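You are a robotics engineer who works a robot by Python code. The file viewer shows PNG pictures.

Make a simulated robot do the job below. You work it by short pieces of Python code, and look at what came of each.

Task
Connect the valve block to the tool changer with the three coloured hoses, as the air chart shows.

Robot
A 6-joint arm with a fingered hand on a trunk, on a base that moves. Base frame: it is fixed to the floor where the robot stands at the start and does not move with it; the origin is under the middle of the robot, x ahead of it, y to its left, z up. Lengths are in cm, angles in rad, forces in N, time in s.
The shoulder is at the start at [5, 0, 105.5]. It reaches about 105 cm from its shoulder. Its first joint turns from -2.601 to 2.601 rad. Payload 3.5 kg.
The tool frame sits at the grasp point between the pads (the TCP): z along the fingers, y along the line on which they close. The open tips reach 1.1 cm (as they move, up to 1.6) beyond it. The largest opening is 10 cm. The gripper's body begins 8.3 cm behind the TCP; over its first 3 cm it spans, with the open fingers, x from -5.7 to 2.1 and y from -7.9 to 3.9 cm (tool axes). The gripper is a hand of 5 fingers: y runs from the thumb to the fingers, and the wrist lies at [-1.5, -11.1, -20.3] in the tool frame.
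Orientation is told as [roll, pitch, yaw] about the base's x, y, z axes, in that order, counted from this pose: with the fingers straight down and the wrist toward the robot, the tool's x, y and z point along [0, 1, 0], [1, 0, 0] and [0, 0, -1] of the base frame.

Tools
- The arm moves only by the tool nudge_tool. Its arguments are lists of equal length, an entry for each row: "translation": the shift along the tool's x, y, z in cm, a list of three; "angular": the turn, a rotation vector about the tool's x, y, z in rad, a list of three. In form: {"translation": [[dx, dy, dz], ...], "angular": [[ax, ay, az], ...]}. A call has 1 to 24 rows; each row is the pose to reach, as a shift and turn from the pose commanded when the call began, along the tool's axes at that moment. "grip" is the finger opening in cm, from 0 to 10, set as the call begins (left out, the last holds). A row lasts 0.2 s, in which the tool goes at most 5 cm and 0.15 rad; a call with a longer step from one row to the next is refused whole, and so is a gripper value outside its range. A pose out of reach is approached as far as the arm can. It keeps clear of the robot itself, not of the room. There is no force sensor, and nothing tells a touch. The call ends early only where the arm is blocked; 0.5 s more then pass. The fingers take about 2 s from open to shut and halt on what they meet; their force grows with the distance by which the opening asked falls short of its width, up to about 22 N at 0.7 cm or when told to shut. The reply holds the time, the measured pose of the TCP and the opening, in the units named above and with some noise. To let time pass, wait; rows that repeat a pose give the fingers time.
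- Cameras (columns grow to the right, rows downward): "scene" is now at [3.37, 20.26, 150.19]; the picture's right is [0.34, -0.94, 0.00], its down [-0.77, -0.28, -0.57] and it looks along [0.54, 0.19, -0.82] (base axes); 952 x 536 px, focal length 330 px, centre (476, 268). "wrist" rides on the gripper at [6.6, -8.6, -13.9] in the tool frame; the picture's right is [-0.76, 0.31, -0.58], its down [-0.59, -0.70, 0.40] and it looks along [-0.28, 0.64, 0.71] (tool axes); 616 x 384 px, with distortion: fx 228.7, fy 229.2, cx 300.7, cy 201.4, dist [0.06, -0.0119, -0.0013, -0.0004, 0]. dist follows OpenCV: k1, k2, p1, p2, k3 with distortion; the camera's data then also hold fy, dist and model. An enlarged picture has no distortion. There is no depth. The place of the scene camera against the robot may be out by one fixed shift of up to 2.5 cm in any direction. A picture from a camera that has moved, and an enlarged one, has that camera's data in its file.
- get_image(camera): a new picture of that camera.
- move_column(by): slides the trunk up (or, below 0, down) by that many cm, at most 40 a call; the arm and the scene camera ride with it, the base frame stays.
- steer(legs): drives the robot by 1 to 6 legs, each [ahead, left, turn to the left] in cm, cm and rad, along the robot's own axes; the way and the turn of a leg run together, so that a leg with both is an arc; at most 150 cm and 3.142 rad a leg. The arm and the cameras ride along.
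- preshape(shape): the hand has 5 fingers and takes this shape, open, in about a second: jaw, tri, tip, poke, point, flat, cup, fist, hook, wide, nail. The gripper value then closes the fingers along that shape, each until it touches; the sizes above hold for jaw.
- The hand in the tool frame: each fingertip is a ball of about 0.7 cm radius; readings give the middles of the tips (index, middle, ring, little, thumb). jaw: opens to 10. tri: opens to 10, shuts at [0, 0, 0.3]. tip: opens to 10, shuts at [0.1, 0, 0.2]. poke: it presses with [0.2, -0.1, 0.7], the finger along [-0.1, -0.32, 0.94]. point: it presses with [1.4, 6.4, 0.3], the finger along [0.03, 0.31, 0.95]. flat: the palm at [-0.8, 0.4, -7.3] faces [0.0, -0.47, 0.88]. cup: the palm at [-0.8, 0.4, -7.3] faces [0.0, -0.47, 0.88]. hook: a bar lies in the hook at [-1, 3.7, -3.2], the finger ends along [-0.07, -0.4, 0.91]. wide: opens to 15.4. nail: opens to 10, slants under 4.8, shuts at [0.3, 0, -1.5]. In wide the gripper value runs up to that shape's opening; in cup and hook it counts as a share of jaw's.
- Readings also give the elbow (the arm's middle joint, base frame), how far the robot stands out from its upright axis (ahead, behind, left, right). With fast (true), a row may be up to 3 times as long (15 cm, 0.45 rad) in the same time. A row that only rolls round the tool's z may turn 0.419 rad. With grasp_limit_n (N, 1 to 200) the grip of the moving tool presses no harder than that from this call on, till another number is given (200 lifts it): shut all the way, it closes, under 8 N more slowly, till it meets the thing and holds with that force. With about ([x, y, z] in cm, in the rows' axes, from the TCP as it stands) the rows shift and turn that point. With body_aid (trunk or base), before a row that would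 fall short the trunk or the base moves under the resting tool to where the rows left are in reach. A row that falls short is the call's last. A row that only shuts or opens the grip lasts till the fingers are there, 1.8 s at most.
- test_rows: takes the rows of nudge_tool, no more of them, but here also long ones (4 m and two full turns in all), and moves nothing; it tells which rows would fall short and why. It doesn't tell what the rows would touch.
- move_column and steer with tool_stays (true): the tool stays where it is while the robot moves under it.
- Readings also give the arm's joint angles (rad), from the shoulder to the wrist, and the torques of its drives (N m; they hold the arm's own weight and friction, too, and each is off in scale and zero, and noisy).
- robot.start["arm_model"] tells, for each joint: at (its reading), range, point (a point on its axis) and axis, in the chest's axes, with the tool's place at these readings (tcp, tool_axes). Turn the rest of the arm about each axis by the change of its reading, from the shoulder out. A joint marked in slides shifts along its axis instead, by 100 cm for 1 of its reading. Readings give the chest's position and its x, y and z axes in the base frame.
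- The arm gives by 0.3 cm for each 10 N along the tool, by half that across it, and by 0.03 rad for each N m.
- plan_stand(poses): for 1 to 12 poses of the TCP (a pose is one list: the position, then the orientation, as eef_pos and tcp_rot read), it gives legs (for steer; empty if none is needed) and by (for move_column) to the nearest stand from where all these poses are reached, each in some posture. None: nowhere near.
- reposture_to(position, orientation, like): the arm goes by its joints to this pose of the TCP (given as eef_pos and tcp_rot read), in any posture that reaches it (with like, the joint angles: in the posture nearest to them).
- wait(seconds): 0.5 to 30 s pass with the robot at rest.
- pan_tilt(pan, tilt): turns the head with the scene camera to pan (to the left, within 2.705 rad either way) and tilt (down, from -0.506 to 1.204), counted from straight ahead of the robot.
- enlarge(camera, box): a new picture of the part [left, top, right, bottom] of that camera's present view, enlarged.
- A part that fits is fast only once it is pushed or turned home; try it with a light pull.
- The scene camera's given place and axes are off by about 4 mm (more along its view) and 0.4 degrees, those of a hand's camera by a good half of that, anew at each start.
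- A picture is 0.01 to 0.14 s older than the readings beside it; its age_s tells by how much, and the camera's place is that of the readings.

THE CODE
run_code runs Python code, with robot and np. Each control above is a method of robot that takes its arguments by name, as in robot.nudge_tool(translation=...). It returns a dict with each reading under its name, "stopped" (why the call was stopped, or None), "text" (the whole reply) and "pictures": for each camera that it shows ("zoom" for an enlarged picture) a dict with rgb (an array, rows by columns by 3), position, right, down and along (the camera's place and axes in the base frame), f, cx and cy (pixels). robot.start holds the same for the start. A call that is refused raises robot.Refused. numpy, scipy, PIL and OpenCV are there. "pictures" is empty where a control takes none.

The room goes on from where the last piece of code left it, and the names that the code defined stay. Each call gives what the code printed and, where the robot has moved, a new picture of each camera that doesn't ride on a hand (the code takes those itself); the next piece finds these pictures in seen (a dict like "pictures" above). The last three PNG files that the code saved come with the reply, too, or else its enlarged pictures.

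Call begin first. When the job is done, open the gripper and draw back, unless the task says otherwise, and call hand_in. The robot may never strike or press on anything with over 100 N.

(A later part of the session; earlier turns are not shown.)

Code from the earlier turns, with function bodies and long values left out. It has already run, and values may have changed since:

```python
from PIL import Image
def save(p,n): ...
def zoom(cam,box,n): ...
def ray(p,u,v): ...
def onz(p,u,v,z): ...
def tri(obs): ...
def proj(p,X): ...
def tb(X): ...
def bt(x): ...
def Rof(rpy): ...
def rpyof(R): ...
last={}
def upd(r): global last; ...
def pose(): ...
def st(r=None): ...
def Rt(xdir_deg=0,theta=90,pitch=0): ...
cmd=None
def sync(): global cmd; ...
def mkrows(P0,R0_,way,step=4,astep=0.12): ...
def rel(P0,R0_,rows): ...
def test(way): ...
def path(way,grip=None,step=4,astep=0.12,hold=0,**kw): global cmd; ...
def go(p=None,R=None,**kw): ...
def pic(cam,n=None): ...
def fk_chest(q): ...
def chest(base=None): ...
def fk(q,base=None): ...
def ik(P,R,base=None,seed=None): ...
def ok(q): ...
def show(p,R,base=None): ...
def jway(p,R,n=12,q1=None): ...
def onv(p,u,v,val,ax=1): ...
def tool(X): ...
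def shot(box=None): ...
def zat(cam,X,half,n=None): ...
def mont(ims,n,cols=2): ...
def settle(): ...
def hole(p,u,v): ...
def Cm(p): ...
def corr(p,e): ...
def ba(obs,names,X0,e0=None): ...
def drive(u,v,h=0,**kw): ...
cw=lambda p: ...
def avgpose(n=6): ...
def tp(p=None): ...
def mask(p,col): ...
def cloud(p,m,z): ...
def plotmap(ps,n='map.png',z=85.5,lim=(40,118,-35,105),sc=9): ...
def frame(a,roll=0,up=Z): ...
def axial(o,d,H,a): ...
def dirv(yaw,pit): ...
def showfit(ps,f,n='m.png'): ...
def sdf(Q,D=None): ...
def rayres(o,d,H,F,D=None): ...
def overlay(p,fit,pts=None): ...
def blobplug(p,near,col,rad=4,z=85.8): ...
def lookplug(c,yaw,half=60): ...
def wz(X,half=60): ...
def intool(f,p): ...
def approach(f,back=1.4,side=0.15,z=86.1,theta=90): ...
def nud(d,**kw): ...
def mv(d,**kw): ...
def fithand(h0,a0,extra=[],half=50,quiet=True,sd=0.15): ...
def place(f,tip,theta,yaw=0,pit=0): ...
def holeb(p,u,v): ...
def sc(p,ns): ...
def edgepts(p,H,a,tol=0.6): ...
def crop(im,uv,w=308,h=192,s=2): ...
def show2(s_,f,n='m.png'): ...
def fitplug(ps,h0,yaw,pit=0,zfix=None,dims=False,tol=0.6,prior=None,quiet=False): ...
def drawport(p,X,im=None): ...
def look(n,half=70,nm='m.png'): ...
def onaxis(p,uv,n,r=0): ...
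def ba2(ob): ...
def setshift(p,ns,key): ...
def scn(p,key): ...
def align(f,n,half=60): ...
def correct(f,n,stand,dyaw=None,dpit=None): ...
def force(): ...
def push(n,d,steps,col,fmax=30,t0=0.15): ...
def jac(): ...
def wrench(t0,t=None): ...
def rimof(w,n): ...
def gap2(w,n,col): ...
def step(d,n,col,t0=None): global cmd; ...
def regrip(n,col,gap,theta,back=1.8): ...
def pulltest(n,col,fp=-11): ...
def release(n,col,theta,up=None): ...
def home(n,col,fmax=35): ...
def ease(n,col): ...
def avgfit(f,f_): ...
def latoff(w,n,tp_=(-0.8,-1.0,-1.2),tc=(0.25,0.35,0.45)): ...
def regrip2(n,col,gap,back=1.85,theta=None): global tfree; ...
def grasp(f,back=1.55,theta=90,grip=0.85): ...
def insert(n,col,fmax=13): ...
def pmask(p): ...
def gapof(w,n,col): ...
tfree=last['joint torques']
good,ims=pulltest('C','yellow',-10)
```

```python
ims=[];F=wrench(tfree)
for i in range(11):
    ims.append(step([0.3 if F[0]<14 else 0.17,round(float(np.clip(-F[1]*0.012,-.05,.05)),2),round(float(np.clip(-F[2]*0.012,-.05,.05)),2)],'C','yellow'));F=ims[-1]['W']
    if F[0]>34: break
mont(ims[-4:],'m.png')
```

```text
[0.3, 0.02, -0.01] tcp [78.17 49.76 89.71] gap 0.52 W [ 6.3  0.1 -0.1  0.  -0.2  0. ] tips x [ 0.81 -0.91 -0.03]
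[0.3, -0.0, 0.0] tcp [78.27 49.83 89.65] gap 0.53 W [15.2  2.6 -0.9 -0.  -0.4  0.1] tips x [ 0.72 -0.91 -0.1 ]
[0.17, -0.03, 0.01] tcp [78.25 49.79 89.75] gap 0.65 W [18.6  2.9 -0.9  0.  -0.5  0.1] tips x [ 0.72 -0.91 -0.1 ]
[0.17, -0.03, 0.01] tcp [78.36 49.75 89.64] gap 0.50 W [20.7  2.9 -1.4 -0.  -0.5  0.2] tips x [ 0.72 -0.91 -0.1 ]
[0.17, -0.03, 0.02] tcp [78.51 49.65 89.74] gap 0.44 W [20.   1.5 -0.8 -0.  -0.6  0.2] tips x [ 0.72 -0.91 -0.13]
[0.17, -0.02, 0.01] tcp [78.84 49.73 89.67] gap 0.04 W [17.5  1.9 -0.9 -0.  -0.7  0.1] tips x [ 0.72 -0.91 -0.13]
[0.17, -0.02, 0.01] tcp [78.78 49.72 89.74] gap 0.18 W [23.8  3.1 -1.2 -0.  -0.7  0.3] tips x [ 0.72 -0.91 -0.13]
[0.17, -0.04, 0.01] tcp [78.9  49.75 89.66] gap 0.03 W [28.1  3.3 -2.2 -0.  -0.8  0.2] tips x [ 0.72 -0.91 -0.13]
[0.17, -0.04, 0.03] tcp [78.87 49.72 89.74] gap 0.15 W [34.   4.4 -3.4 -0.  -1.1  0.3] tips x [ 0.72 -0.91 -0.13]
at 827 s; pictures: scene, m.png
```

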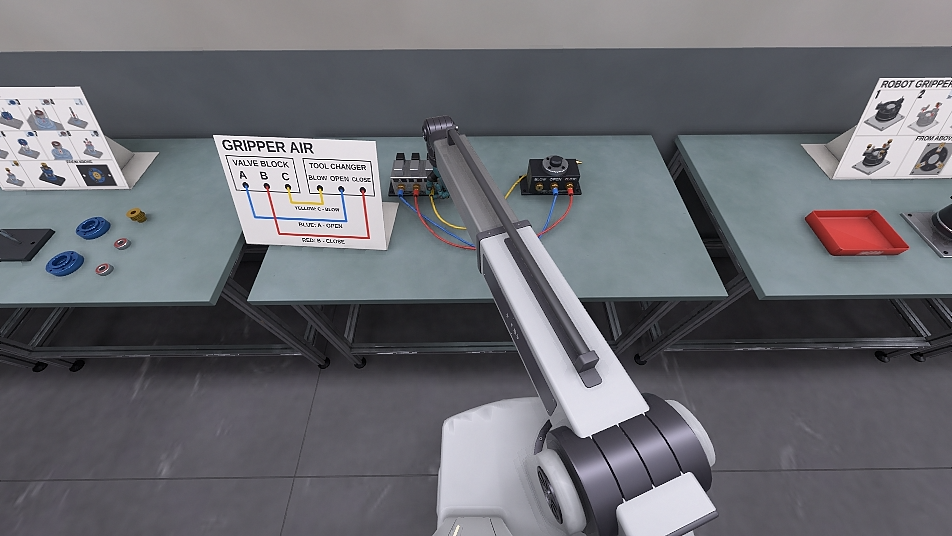

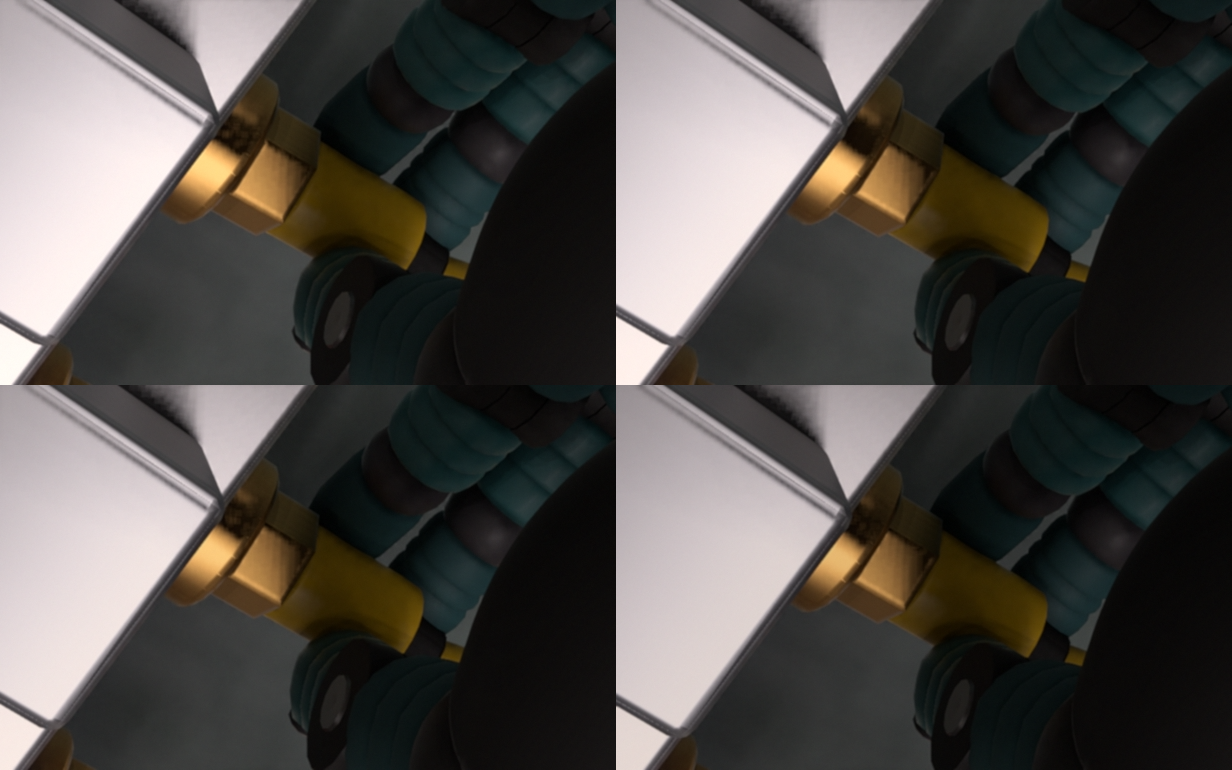

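```python
good,ims=pulltest('C','yellow',-10);print(good)
if good:
    ims=home('C','yellow',35);ease('C','yellow');wCC=release('C','yellow',50)
```

```text
[-0.3, 0, 0] tcp [78.79 49.75 89.7 ] gap 0.20 W [27.   2.8 -2.3 -0.  -0.9  0.2] tips x [ 0.72 -0.91 -0.13]
[-0.3, 0, 0] tcp [78.88 49.73 89.66] gap 0.04 W [15.4  0.4  0.2 -0.  -0.6  0.1] tips x [ 0.72 -0.96 -0.13]
[-0.3, 0, 0] tcp [78.68 49.64 89.59] gap 0.18 W [ 4.7 -1.6  0.9 -0.  -0.3  0. ] tips x [ 0.72 -0.88 -0.18]
[-0.3, 0, 0] tcp [78.63 49.64 89.69] gap 0.27 W [-1.5 -3.4  1.5 -0.  -0.  -0.1] tips x [ 0.78 -0.98  0.  ]
[-0.15, 0, 0] tcp [78.6  49.65 89.69] gap 0.19 W [-4.1 -3.5  1.4 -0.  -0.  -0.1] tips x [ 0.78 -0.98  0.  ]
[-0.15, 0, 0] tcp [78.69 49.69 89.75] gap 0.08 W [-7.4 -4.3  1.8 -0.   0.1 -0.1] tips x [ 0.78 -0.98  0.  ]
[-0.15, 0, 0] tcp [78.62 49.67 89.73] gap 0.09 W [-11.7  -5.8   1.9  -0.    0.3  -0.2] tips x [ 0.78 -0.82  0.16]
[np.float64(0.35), 0, 0] tcp [78.6  49.66 89.69] gap 0.21 W [-3.1 -3.4  0.8 -0.  -0.  -0.1] tips x [ 0.78 -0.92  0.02]
True
[0.3, 0.04, -0.01] tcp [78.75 49.73 89.77] gap 0.10 W [ 6.6 -0.2 -0.7 -0.  -0.2 -0. ] tips x [ 0.68 -0.92  0.02]
[0.3, 0.0, 0.01] tcp [78.66 49.8  89.74] gap 0.21 W [15.2  2.2  0.  -0.  -0.5  0.1] tips x [ 0.68 -0.92 -0.06]
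[0.17, -0.03, -0.0] tcp [78.73 49.73 89.77] gap 0.18 W [19.3  1.9 -0.1 -0.  -0.6  0.1] tips x [ 0.68 -0.92 -0.06]
[0.17, -0.02, 0.0] tcp [78.96 49.64 89.69] gap 0.08 W [27.   2.9 -1.6 -0.  -0.7  0.2] tips x [ 0.68 -0.88 -0.22]
[0.17, -0.04, 0.02] tcp [78.97 49.63 89.68] gap 0.06 W [28.5  3.2 -2.6 -0.  -0.9  0.3] tips x [ 0.68 -0.88 -0.22]
[0.17, -0.04, 0.03] tcp [78.87 49.74 89.76] gap 0.16 W [34.5  2.9 -3.5 -0.  -1.1  0.3] tips x [ 0.68 -0.88 -0.22]
[0.17, -0.03, 0.04] tcp [78.91 49.65 89.82] gap 0.07 W [41.   3.8 -2.8 -0.  -1.3  0.4] tips x [ 0.68 -1.03 -0.34]
[0, 0.08, 0] tcp [78.91 49.66 89.81] gap 0.17 W [41.9  5.4 -4.2 -0.  -1.3  0.4] tips x [ 0.68 -1.03 -0.34]
[0, 0, 0.1] tcp [78.91 49.66 89.85] gap 0.18 W [41.4  4.5 -1.  -0.  -1.3  0.5] tips x [ 0.68 -1.03 -0.34]
[0, -0.16, 0] tcp [78.92 49.63 89.84] gap 0.15 W [40.7  1.9 -2.3 -0.  -1.3  0.5] tips x [ 0.68 -1.03 -0.34]
[0, 0, -0.2] tcp [79.03 49.62 89.7 ] gap 0.05 W [40.6  1.8 -6.  -0.1 -1.3  0.4] tips x [ 0.68 -0.98 -0.33]
[0, 0.08, 0.1] tcp [79.04 49.62 89.78] gap 0.12 W [41.9  4.9 -3.5 -0.  -1.2  0.4] tips x [ 0.68 -0.91 -0.33]
[-0.4, -0.05, 0.04] tcp [78.9  49.62 89.67] gap -0.01 W [27.4  1.5 -0.3 -0.1 -1.   0.3] tips x [ 0.68 -1.01 -0.15]
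[-0.4, -0.02, 0.0] tcp [78.78 49.61 89.81] gap 0.18 W [14.4 -1.7  1.9 -0.  -0.6  0.2] tips x [ 0.68 -0.86 -0.15]
[-0.4, 0.02, -0.02] tcp [78.82 49.63 89.75] gap 0.11 W [ 3.8 -3.7  1.  -0.1 -0.3 -0. ] tips x [ 0.68 -0.86 -0.07]
[-0.11, 0.04, -0.01] tcp [78.7  49.57 89.73] gap 0.22 W [-0.1 -3.3  3.1 -0.  -0.1  0. ] tips x [ 0.83 -0.86 -0.07]
[ 80.647  43.448 110.869] gap [-0.06 -0.07 -0.08] [0.15 0.17]
at 853 s; pictures: scene, m.png
```

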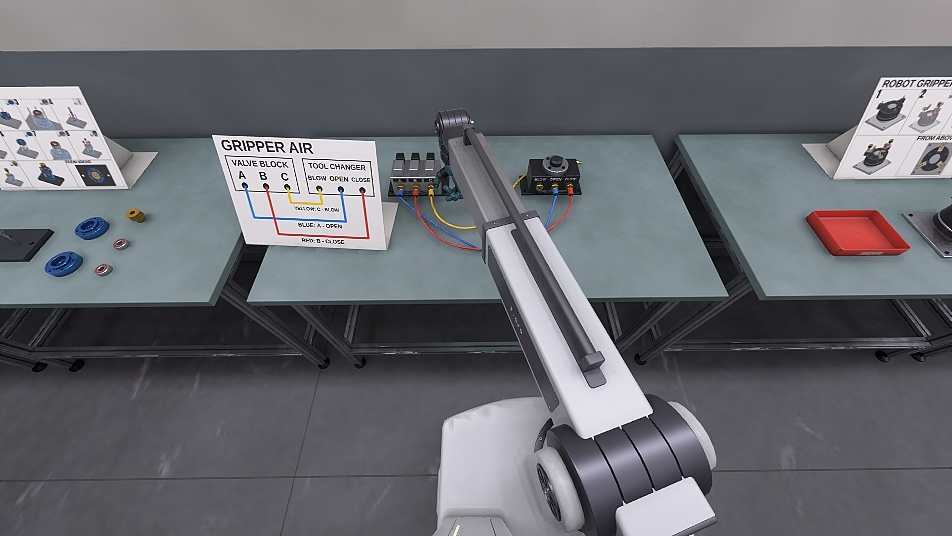

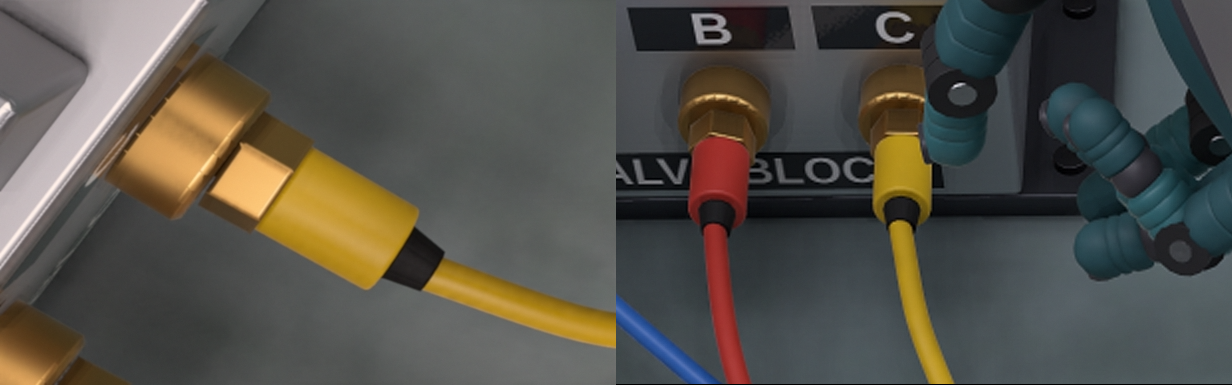

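```python
st()
p=pic('scene','s.png')
```

```text
t 853.4 stopped None tcp(UVZ) [74.308 45.823 94.56 ] x [ 1.    -0.006  0.003] z [ 0.006  0.64  -0.768] gap 3.02 
  q [-0.312, 1.529, 0.0, 0.23, 0.047, -1.511, 1.876] base [-0.193 19.959] 0.329 chest z 120.17
at 853 s; pictures: s.png
```

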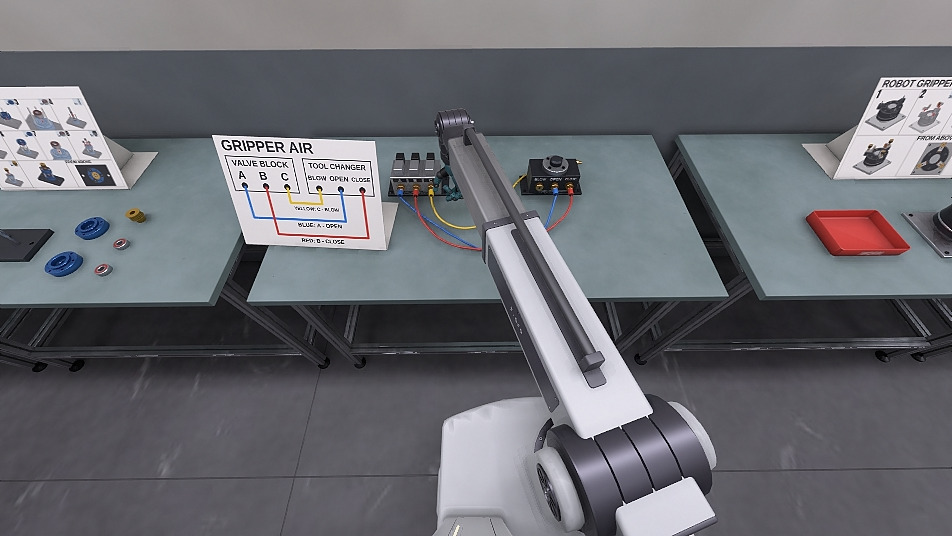

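```python
go([72,41,106],Rt(0,60));
go([74,30,110],Rt(0,90));settle();st()
drive(2.7,22.3,tool_stays=True)
w=pic('wrist','w.png');plotmap(cw(w),'m.png',lim=(52,114,-15,65),sc=11);
```

```text
t 857.2 stopped None tcp(UVZ) [ 73.85   29.702 110.15 ] x [ 1.     0.004 -0.004] z [-0.004 -0.003 -1.   ] gap 3.02 
  q [-0.309, 1.714, 0.0, 0.234, -0.649, -1.866, 1.719] base [-0.193 19.959] 0.329 chest z 120.17
t 859.2 stopped None tcp(UVZ) [ 73.748  29.621 110.18 ] x [ 1.    -0.    -0.005] z [-0.005 -0.005 -1.   ] gap 3.02 
  q [-0.288, 1.721, 0.0, 0.199, -0.651, -1.859, 1.698] base [ 2.877 22.565] 0.318 chest z 120.14
at 859 s; pictures: scene, w.png, m.png
```

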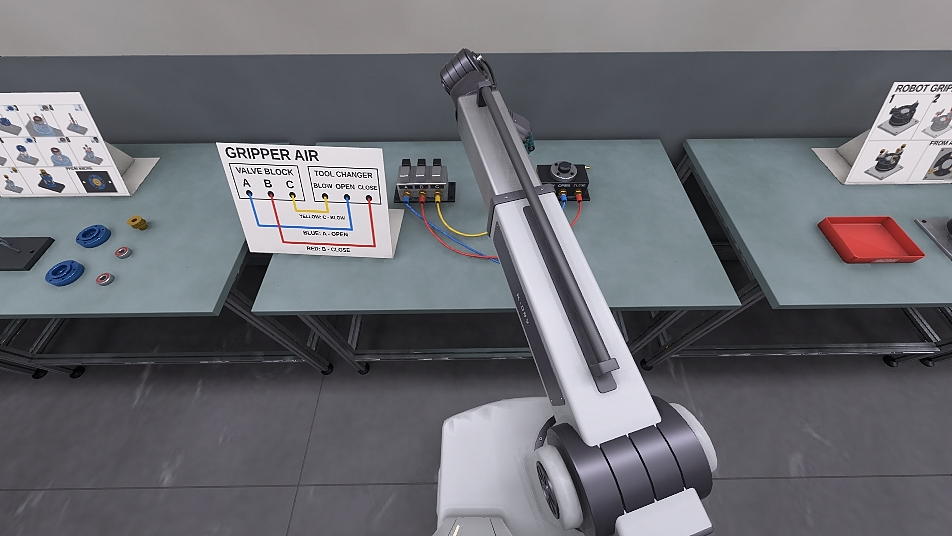

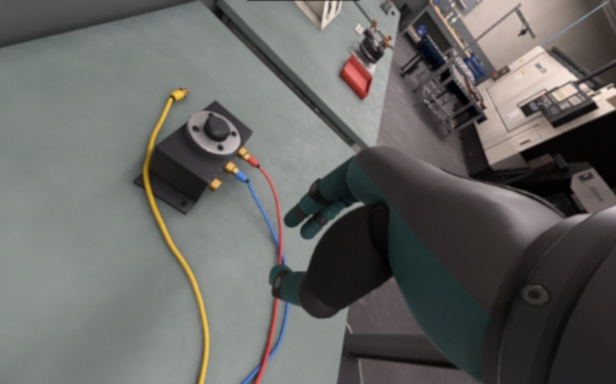

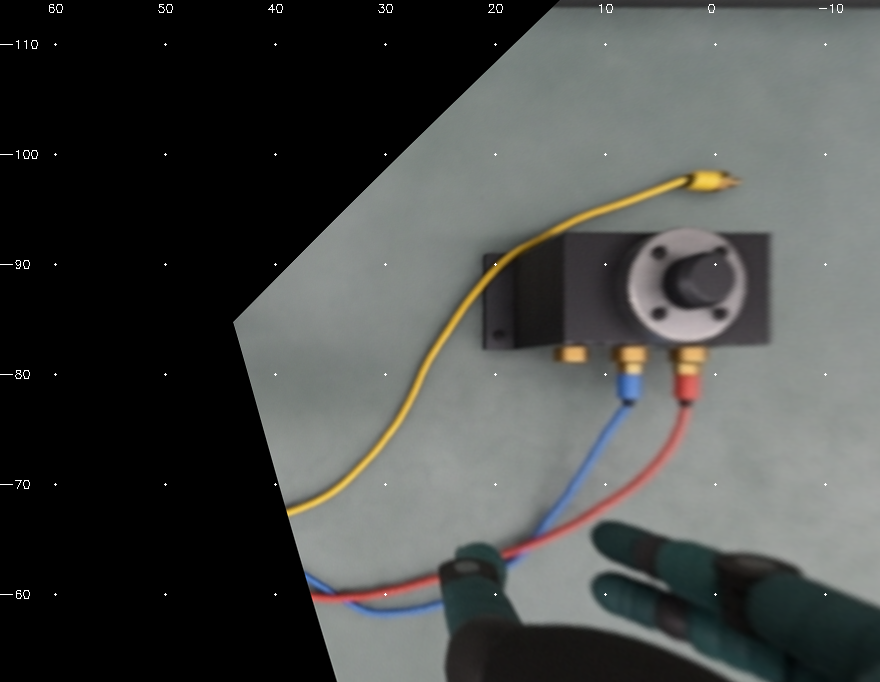

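```python
drive(6.0,22.3,tool_stays=True)
show([80,26.6,86.05],Rt(-25,90));show([56,30,89],Rt(0,90))
go([80,26.6,92],Rt(-25,90));settle();st()
w=cw(pic('wrist','w.png'));plotmap(w,'m.png',z=85.35,lim=(68,92,14,38),sc=28);print(tb(tp()[0]))
```

```text
t 861.2 stopped None tcp(UVZ) [ 73.785  29.545 110.2  ] x [ 1.     0.002 -0.005] z [-0.005 -0.005 -1.   ] gap 3.02 
  q [-0.305, 1.728, 0.0, 0.171, -0.651, -1.874, 1.709] base [ 6.045 22.4  ] 0.319 chest z 120.28
   [80, 26.6, 86.05] [-0.22   1.385  0.     0.271 -0.515 -1.78   2.21 ] True
   [80, 26.6, 86.05] [-0.22   1.385  0.     0.271  2.627  1.78  -0.931] True
   [56, 30, 89] [-0.427  1.343  0.     0.006 -0.586 -1.627  2.039] True
   [56, 30, 89] [-0.427  1.344  0.     0.006  2.556  1.627 -1.103] True
t 863.1 stopped None tcp(UVZ) [80.223 26.769 91.98 ] x [ 0.907 -0.422  0.   ] z [-0.001 -0.002 -1.   ] gap 3.02 
  q [-0.218, 1.464, 0.0, 0.265, -0.525, -1.848, 2.166] base [ 6.035 22.403] 0.319 chest z 120.27
[80.088 26.601 91.873]
at 863 s; pictures: scene, w.png, m.png
```

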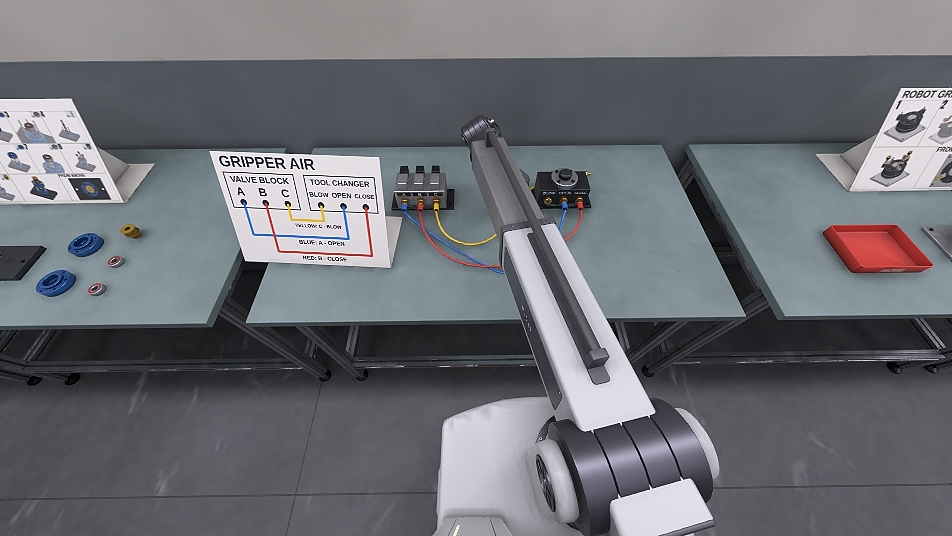

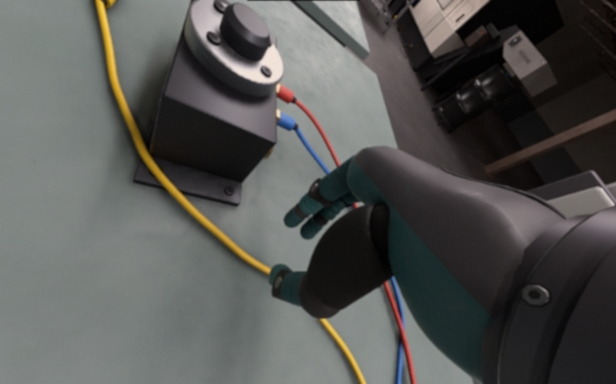

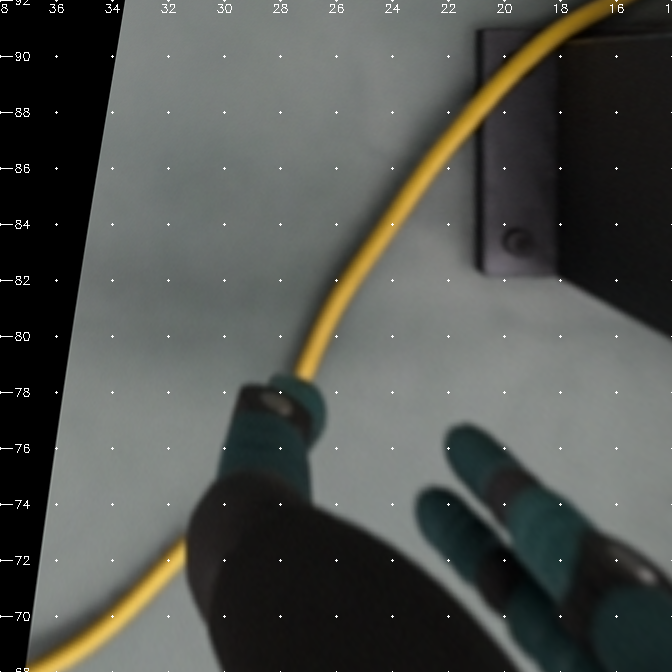

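```python
R=Rt(-27,90);tgt=np.array([81,26.15,86.05])
go(tgt+[0,0,2.5],R);settle();P,_=tp();err=tb(P-cmd[0]);print(err)
go(tgt-err,R,step=0.8);settle();print(tb(tp()[0]));w0=wz(cmd[0],70)
go(grip=0,grasp_limit_n=10,hold=5);settle();print(last['finger_gap']);w1=wz(cmd[0],70)
mv([0,0,2],step=0.8);settle();w2=wz(cmd[0],70);print(last['finger_gap'])
tfree=last['joint torques']
go([78,31,88.5],Rt(-15,90),step=1.5,astep=0.06);settle();print(last['finger_gap'],wrench(tfree).round(1))
w=pic('wrist');mont([w0,w1,w2,w],'m.png')
```

```text
[ 0.131 -0.02  -0.   ]
[80.935 26.04  86.083]
0.0
0.0
0.0 [ 0.4 -0.3 -1.1 -0.  -0.   0.1]
at 872 s; pictures: scene, m.png
```

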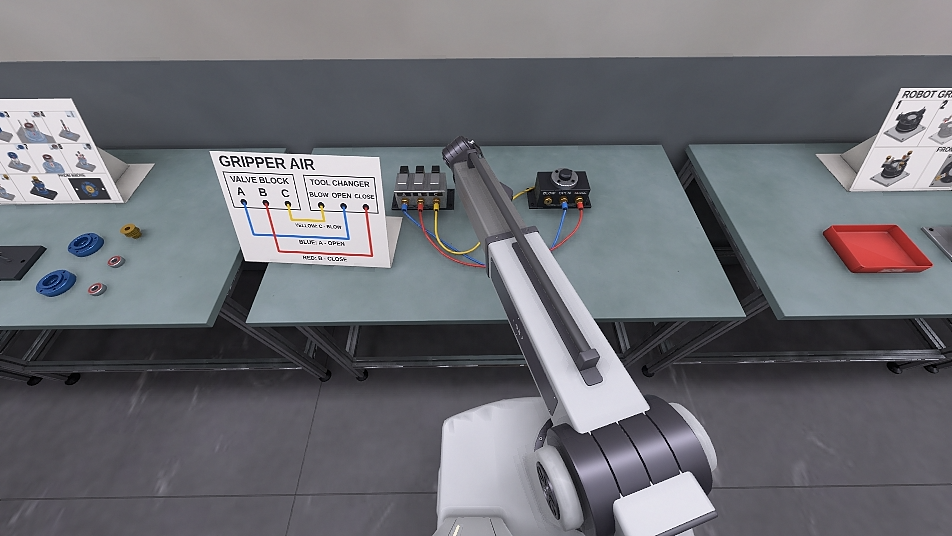

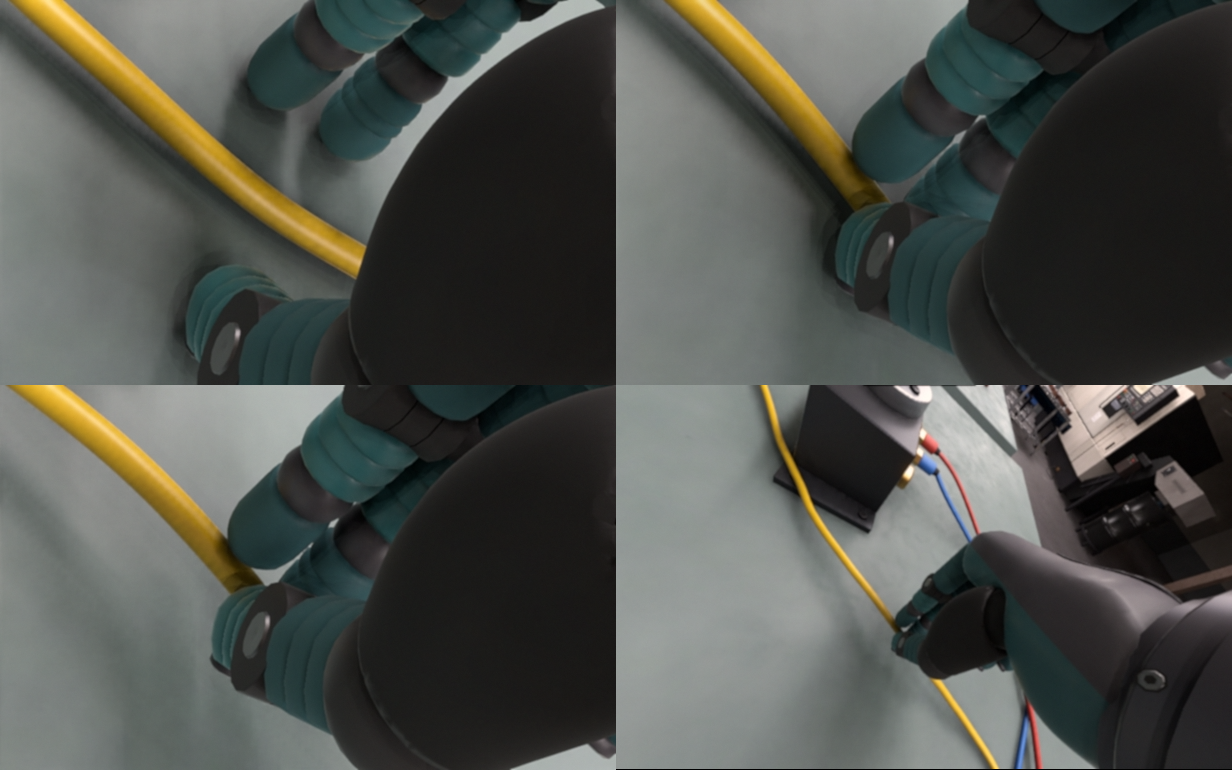

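```python
ims=[]
for p,h in (([73,32.5,89],-12),([68,33,89],-10)):
    go(p,Rt(h,90),step=1.2,astep=0.06);settle();print(last['finger_gap'],wrench(tfree).round(1));ims.append(pic('wrist'))
ims.append(zat('scene',bt([85,20,86]),90)['rgb'][60:444,168:784])
ims.append(zat('scene',bt([65,40,86]),110)['rgb'][60:444,168:784])
mont(ims,'m.png')
```

```text
0.0 [-0.2 -0.5 -1.6 -0.  -0.1  0.1]
0.0 [-0.1 -1.5 -3.4 -0.  -0.1  0.2]
at 876 s; pictures: scene, m.png
```

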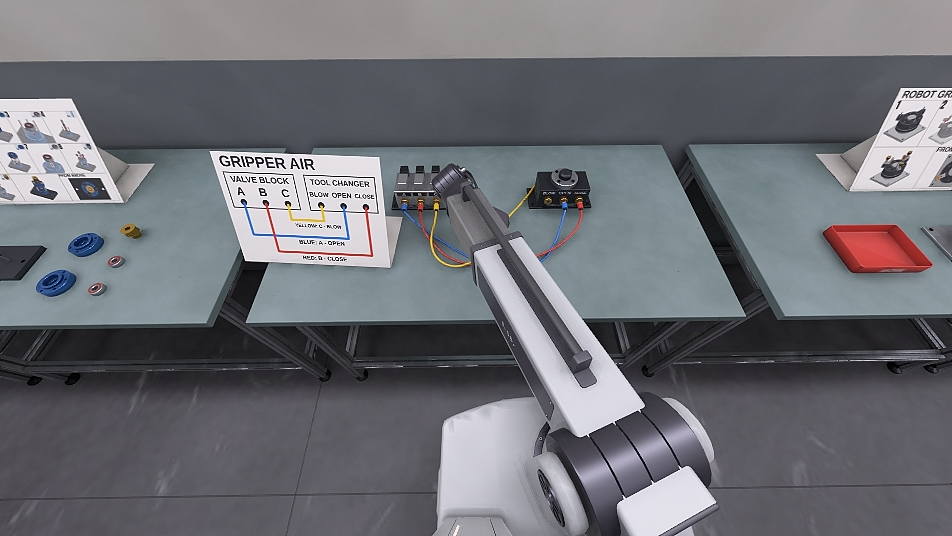

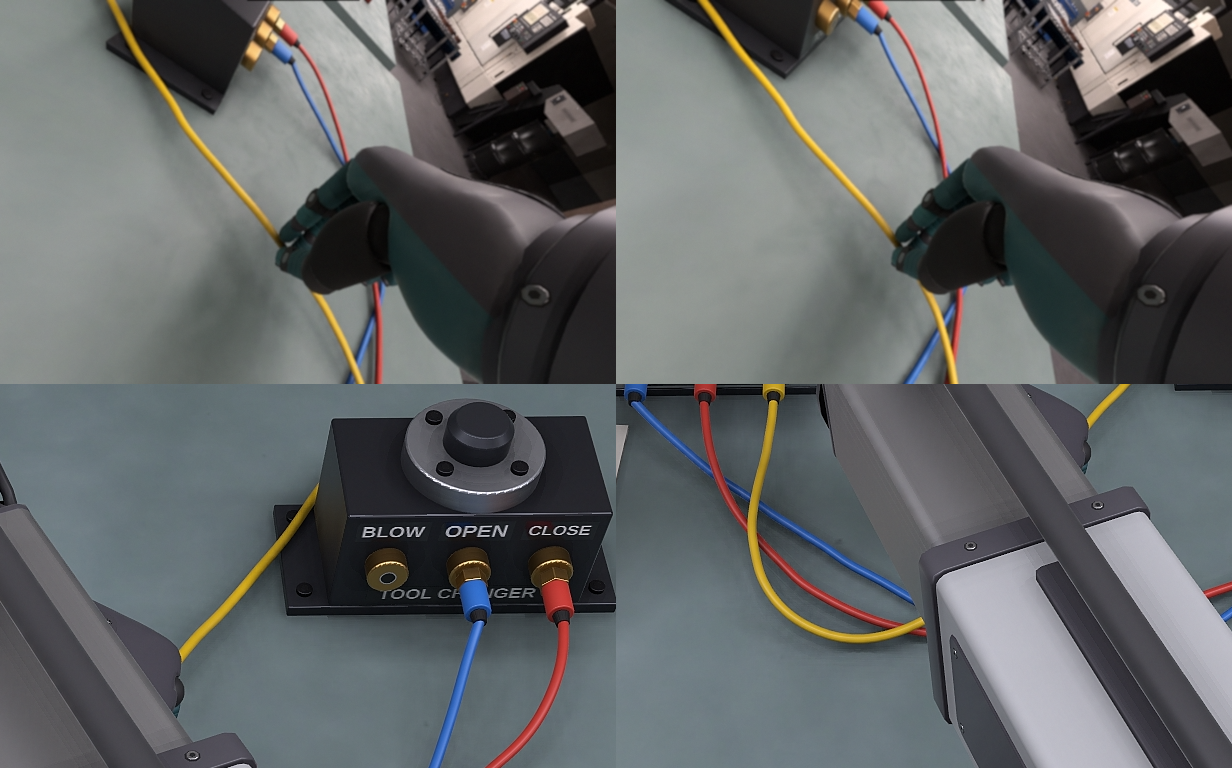

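```python
ims=[]
for p,h in (([65,33.5,90.5],-10),([62,33.5,91],-10),([59,33,91],-12)):
    go(p,Rt(h,90),step=1.0,astep=0.06);settle();print(last['finger_gap'],wrench(tfree).round(1));ims.append(zat('scene',bt([85,22,86]),70)['rgb'][60:444,168:784])
ims.append(pic('wrist'))
mont(ims,'m.png')
```

```text
0.0 [-0.7 -1.3 -4.4 -0.  -0.2  0.2]
0.0 [-0.9 -2.3 -6.  -0.  -0.2  0.2]
0.0 [-1.5 -1.9 -5.7 -0.  -0.2  0.1]
at 882 s; pictures: scene, m.png
```

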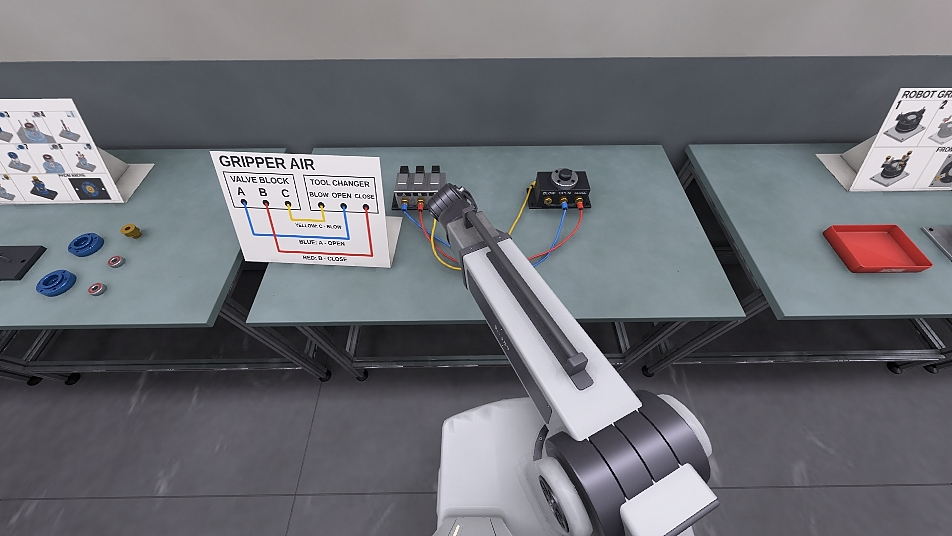

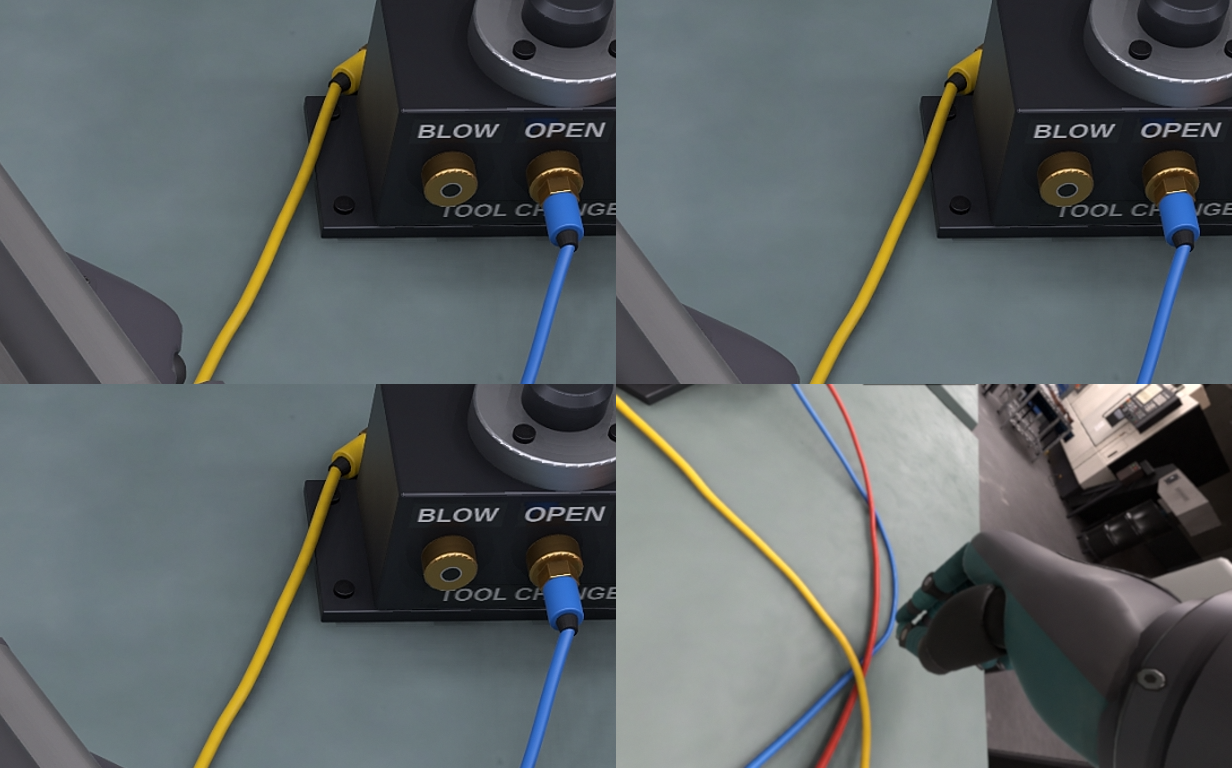

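```python
go([62,33,96],Rt(-12,90),grip=3.0)
go([82,26,97],Rt(-20,90));settle();st()
w=cw(pic('wrist','w.png'));plotmap(w,'m.png',z=85.5,lim=(70,102,8,38),sc=24);print(tb(tp()[0]))
```

```text
t 884.8 stopped None tcp(UVZ) [82.082 26.301 97.01 ] x [ 0.939 -0.344 -0.001] z [ 0.     0.004 -1.   ] gap 3.14 
  q [-0.211, 1.532, 0.0, 0.271, -0.56, -1.857, 2.051] base [ 6.035 22.403] 0.319 chest z 120.28
[82.137 26.071 96.911]
at 885 s; pictures: scene, w.png, m.png
```

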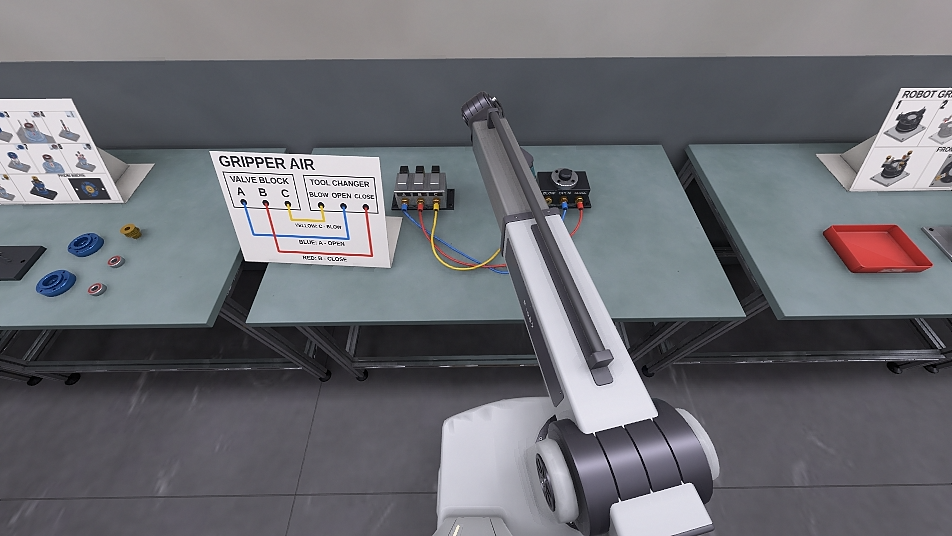

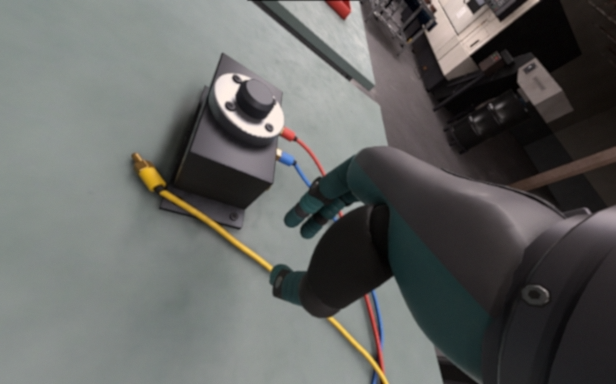

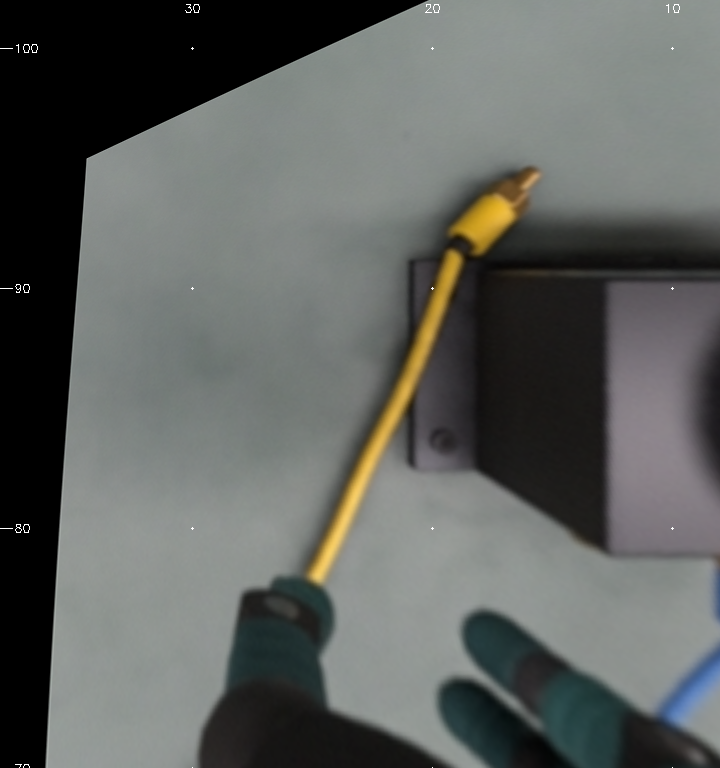

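```python
R=Rt(-24,90);tgt=np.array([80.6,23.65,86.05])
go(tgt+[0,0,2.5],R,grip=2.4,step=2.5);settle();P,_=tp();err=tb(P-cmd[0]);print(err)
go(tgt-err,R,step=0.8);settle();print(tb(tp()[0]));w0=wz(cmd[0],70)
go(grip=0,grasp_limit_n=14,hold=5);settle();print(last['finger_gap']);w1=wz(cmd[0],70)
mv([0.3,0.5,3],step=0.8);settle();w2=pic('wrist');print(last['finger_gap'])
go([81,27,90],Rt(-8,90),step=1.0,astep=0.05);settle();print(last['finger_gap'])
w=pic('wrist');mont([w0,w1,w2,w],'m.png')
```

```text
[-0.054  0.113 -0.058]
[80.746 23.695 86.195]
0.0
0.0
0.0
at 894 s; pictures: scene, m.png
```

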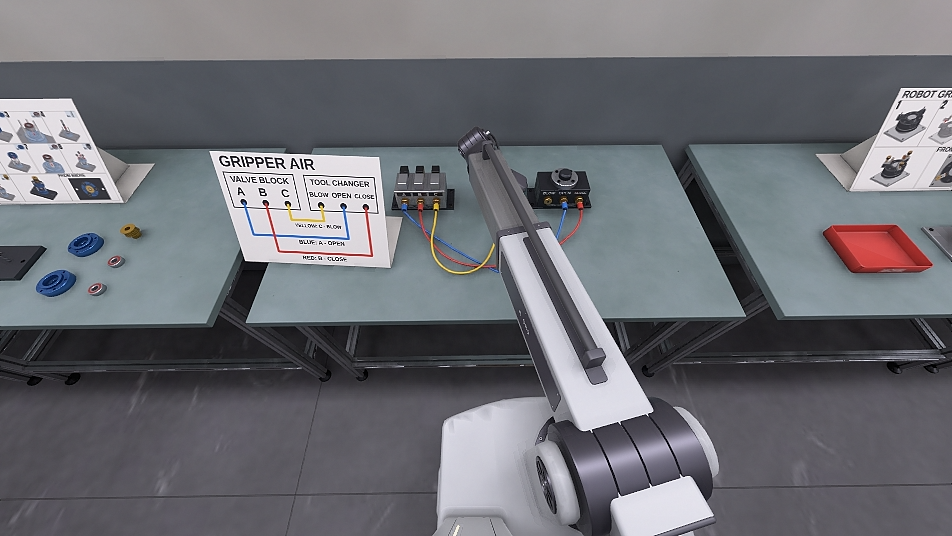

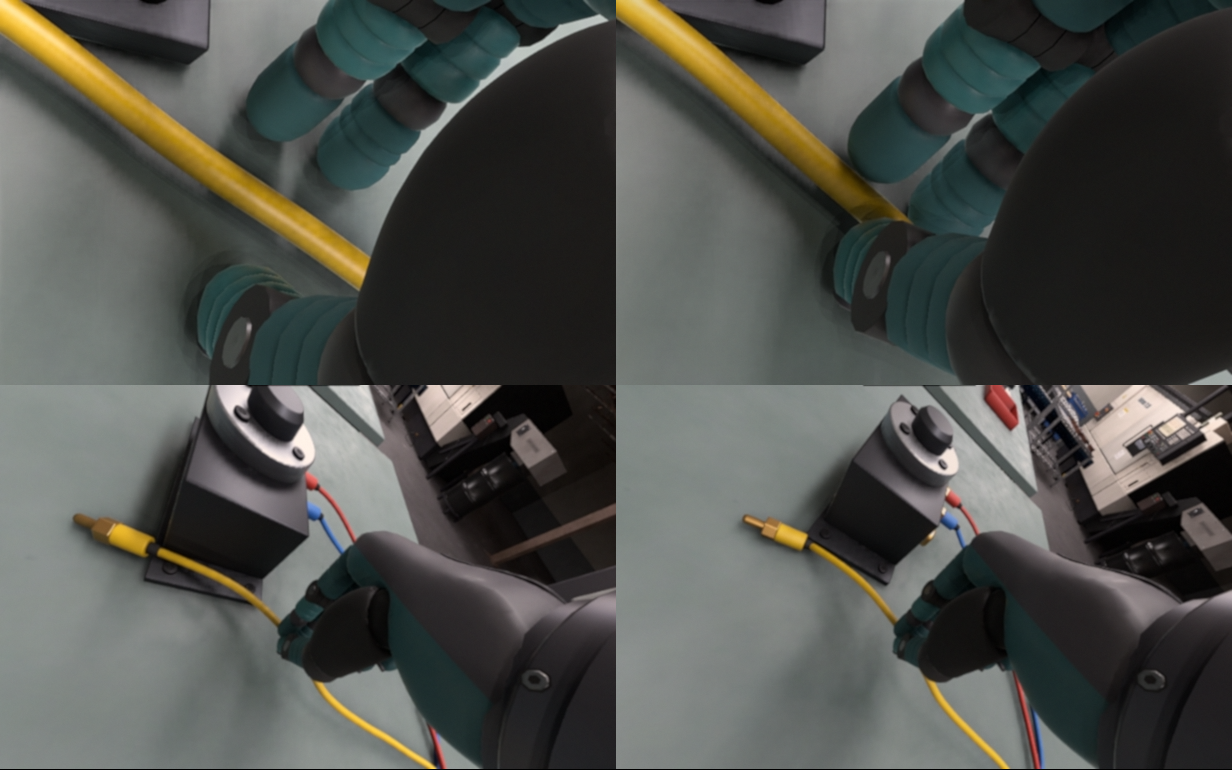

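```python
go([79,28,89.5],Rt(-8,90),step=1.0);
go([74,27,89],Rt(-10,90),step=1.0);settle();w0=pic('wrist')
go([69,26,88.5],Rt(-12,90),step=1.0);settle();w1=pic('wrist')
go([68.5,26,86.3],Rt(-12,90),step=0.7);settle();w2=pic('wrist')
mont([w0,w1,w2,zat('scene',bt([62,38,86]),110)['rgb'][60:444,168:784]],'m.png')
plotmap(cw(w2),'m2.png',z=85.7,lim=(60,92,12,40),sc=24);
```

```text
at 901 s; pictures: scene, m.png, m2.png
```

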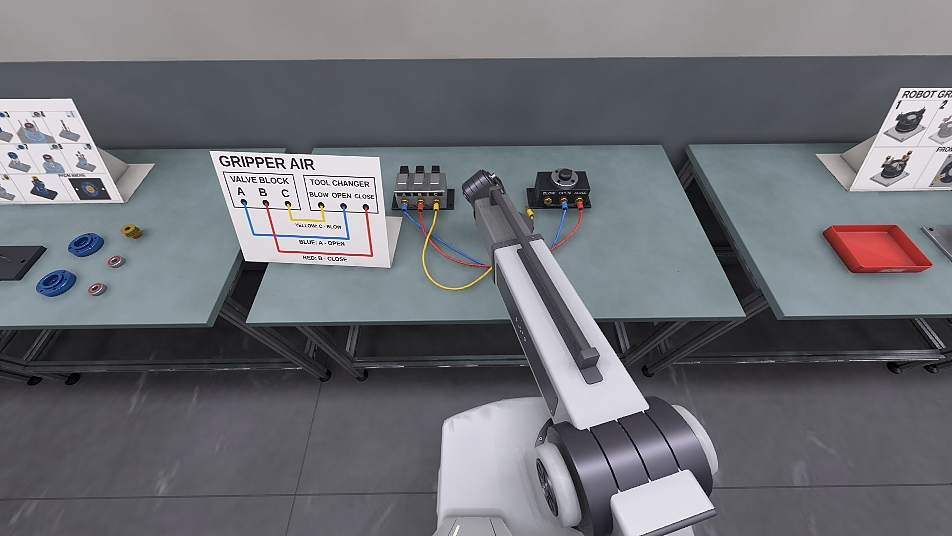

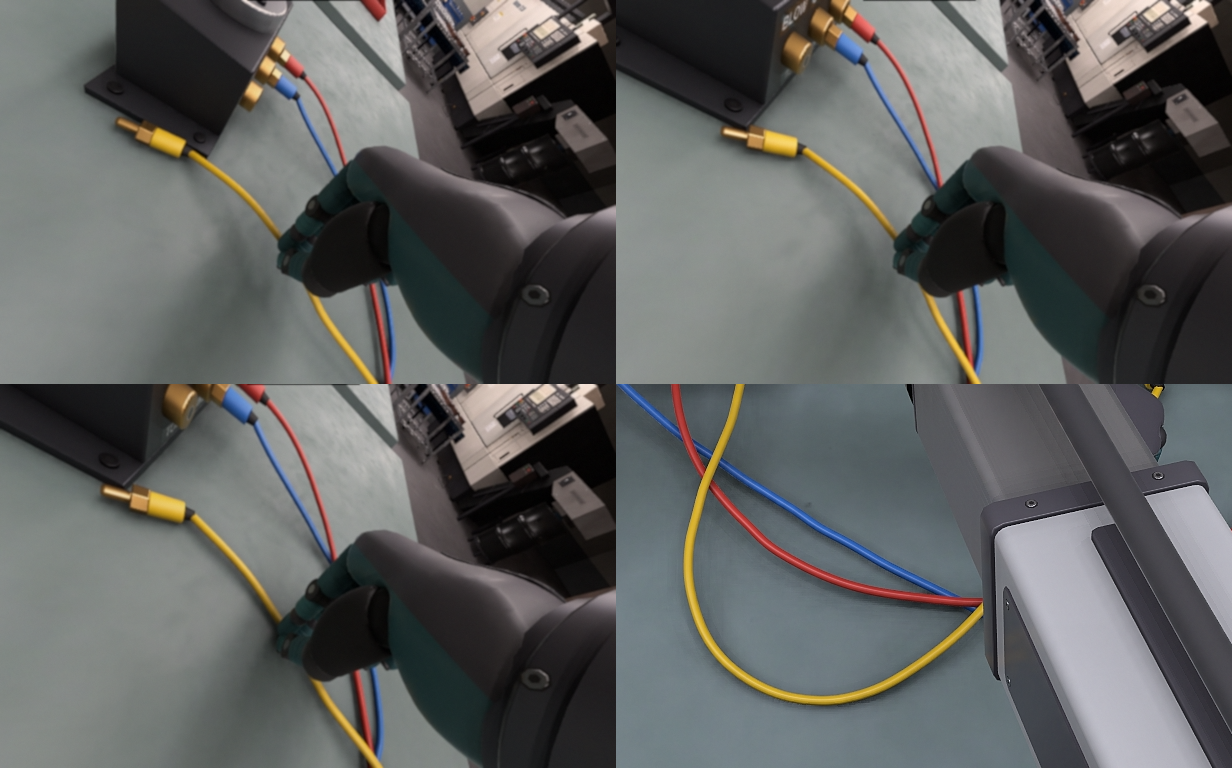

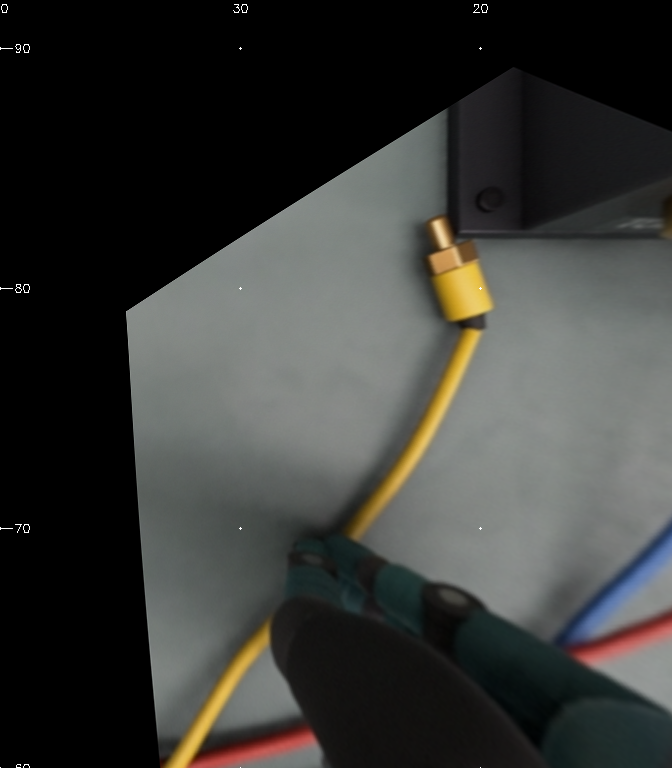

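```python
go([67.5,26,87.3],Rt(-8,90),step=0.8)
go([66,26.5,87.3],Rt(8,90),step=0.8,astep=0.05)
go([66,26.5,86.3],Rt(8,90),step=0.7);settle();w1=pic('wrist')
go(grip=2.4,hold=5);mv([0,0,6],step=1.5);settle();w2=pic('wrist')
a=plotmap(cw(w1),None,z=85.7,lim=(60,90,10,40),sc=20);b=plotmap(cw(w2),None,z=85.7,lim=(60,90,10,40),sc=20)
Image.fromarray(np.hstack([a,b])).save('m.png')
```

```text
at 909 s; pictures: scene, m.png
```

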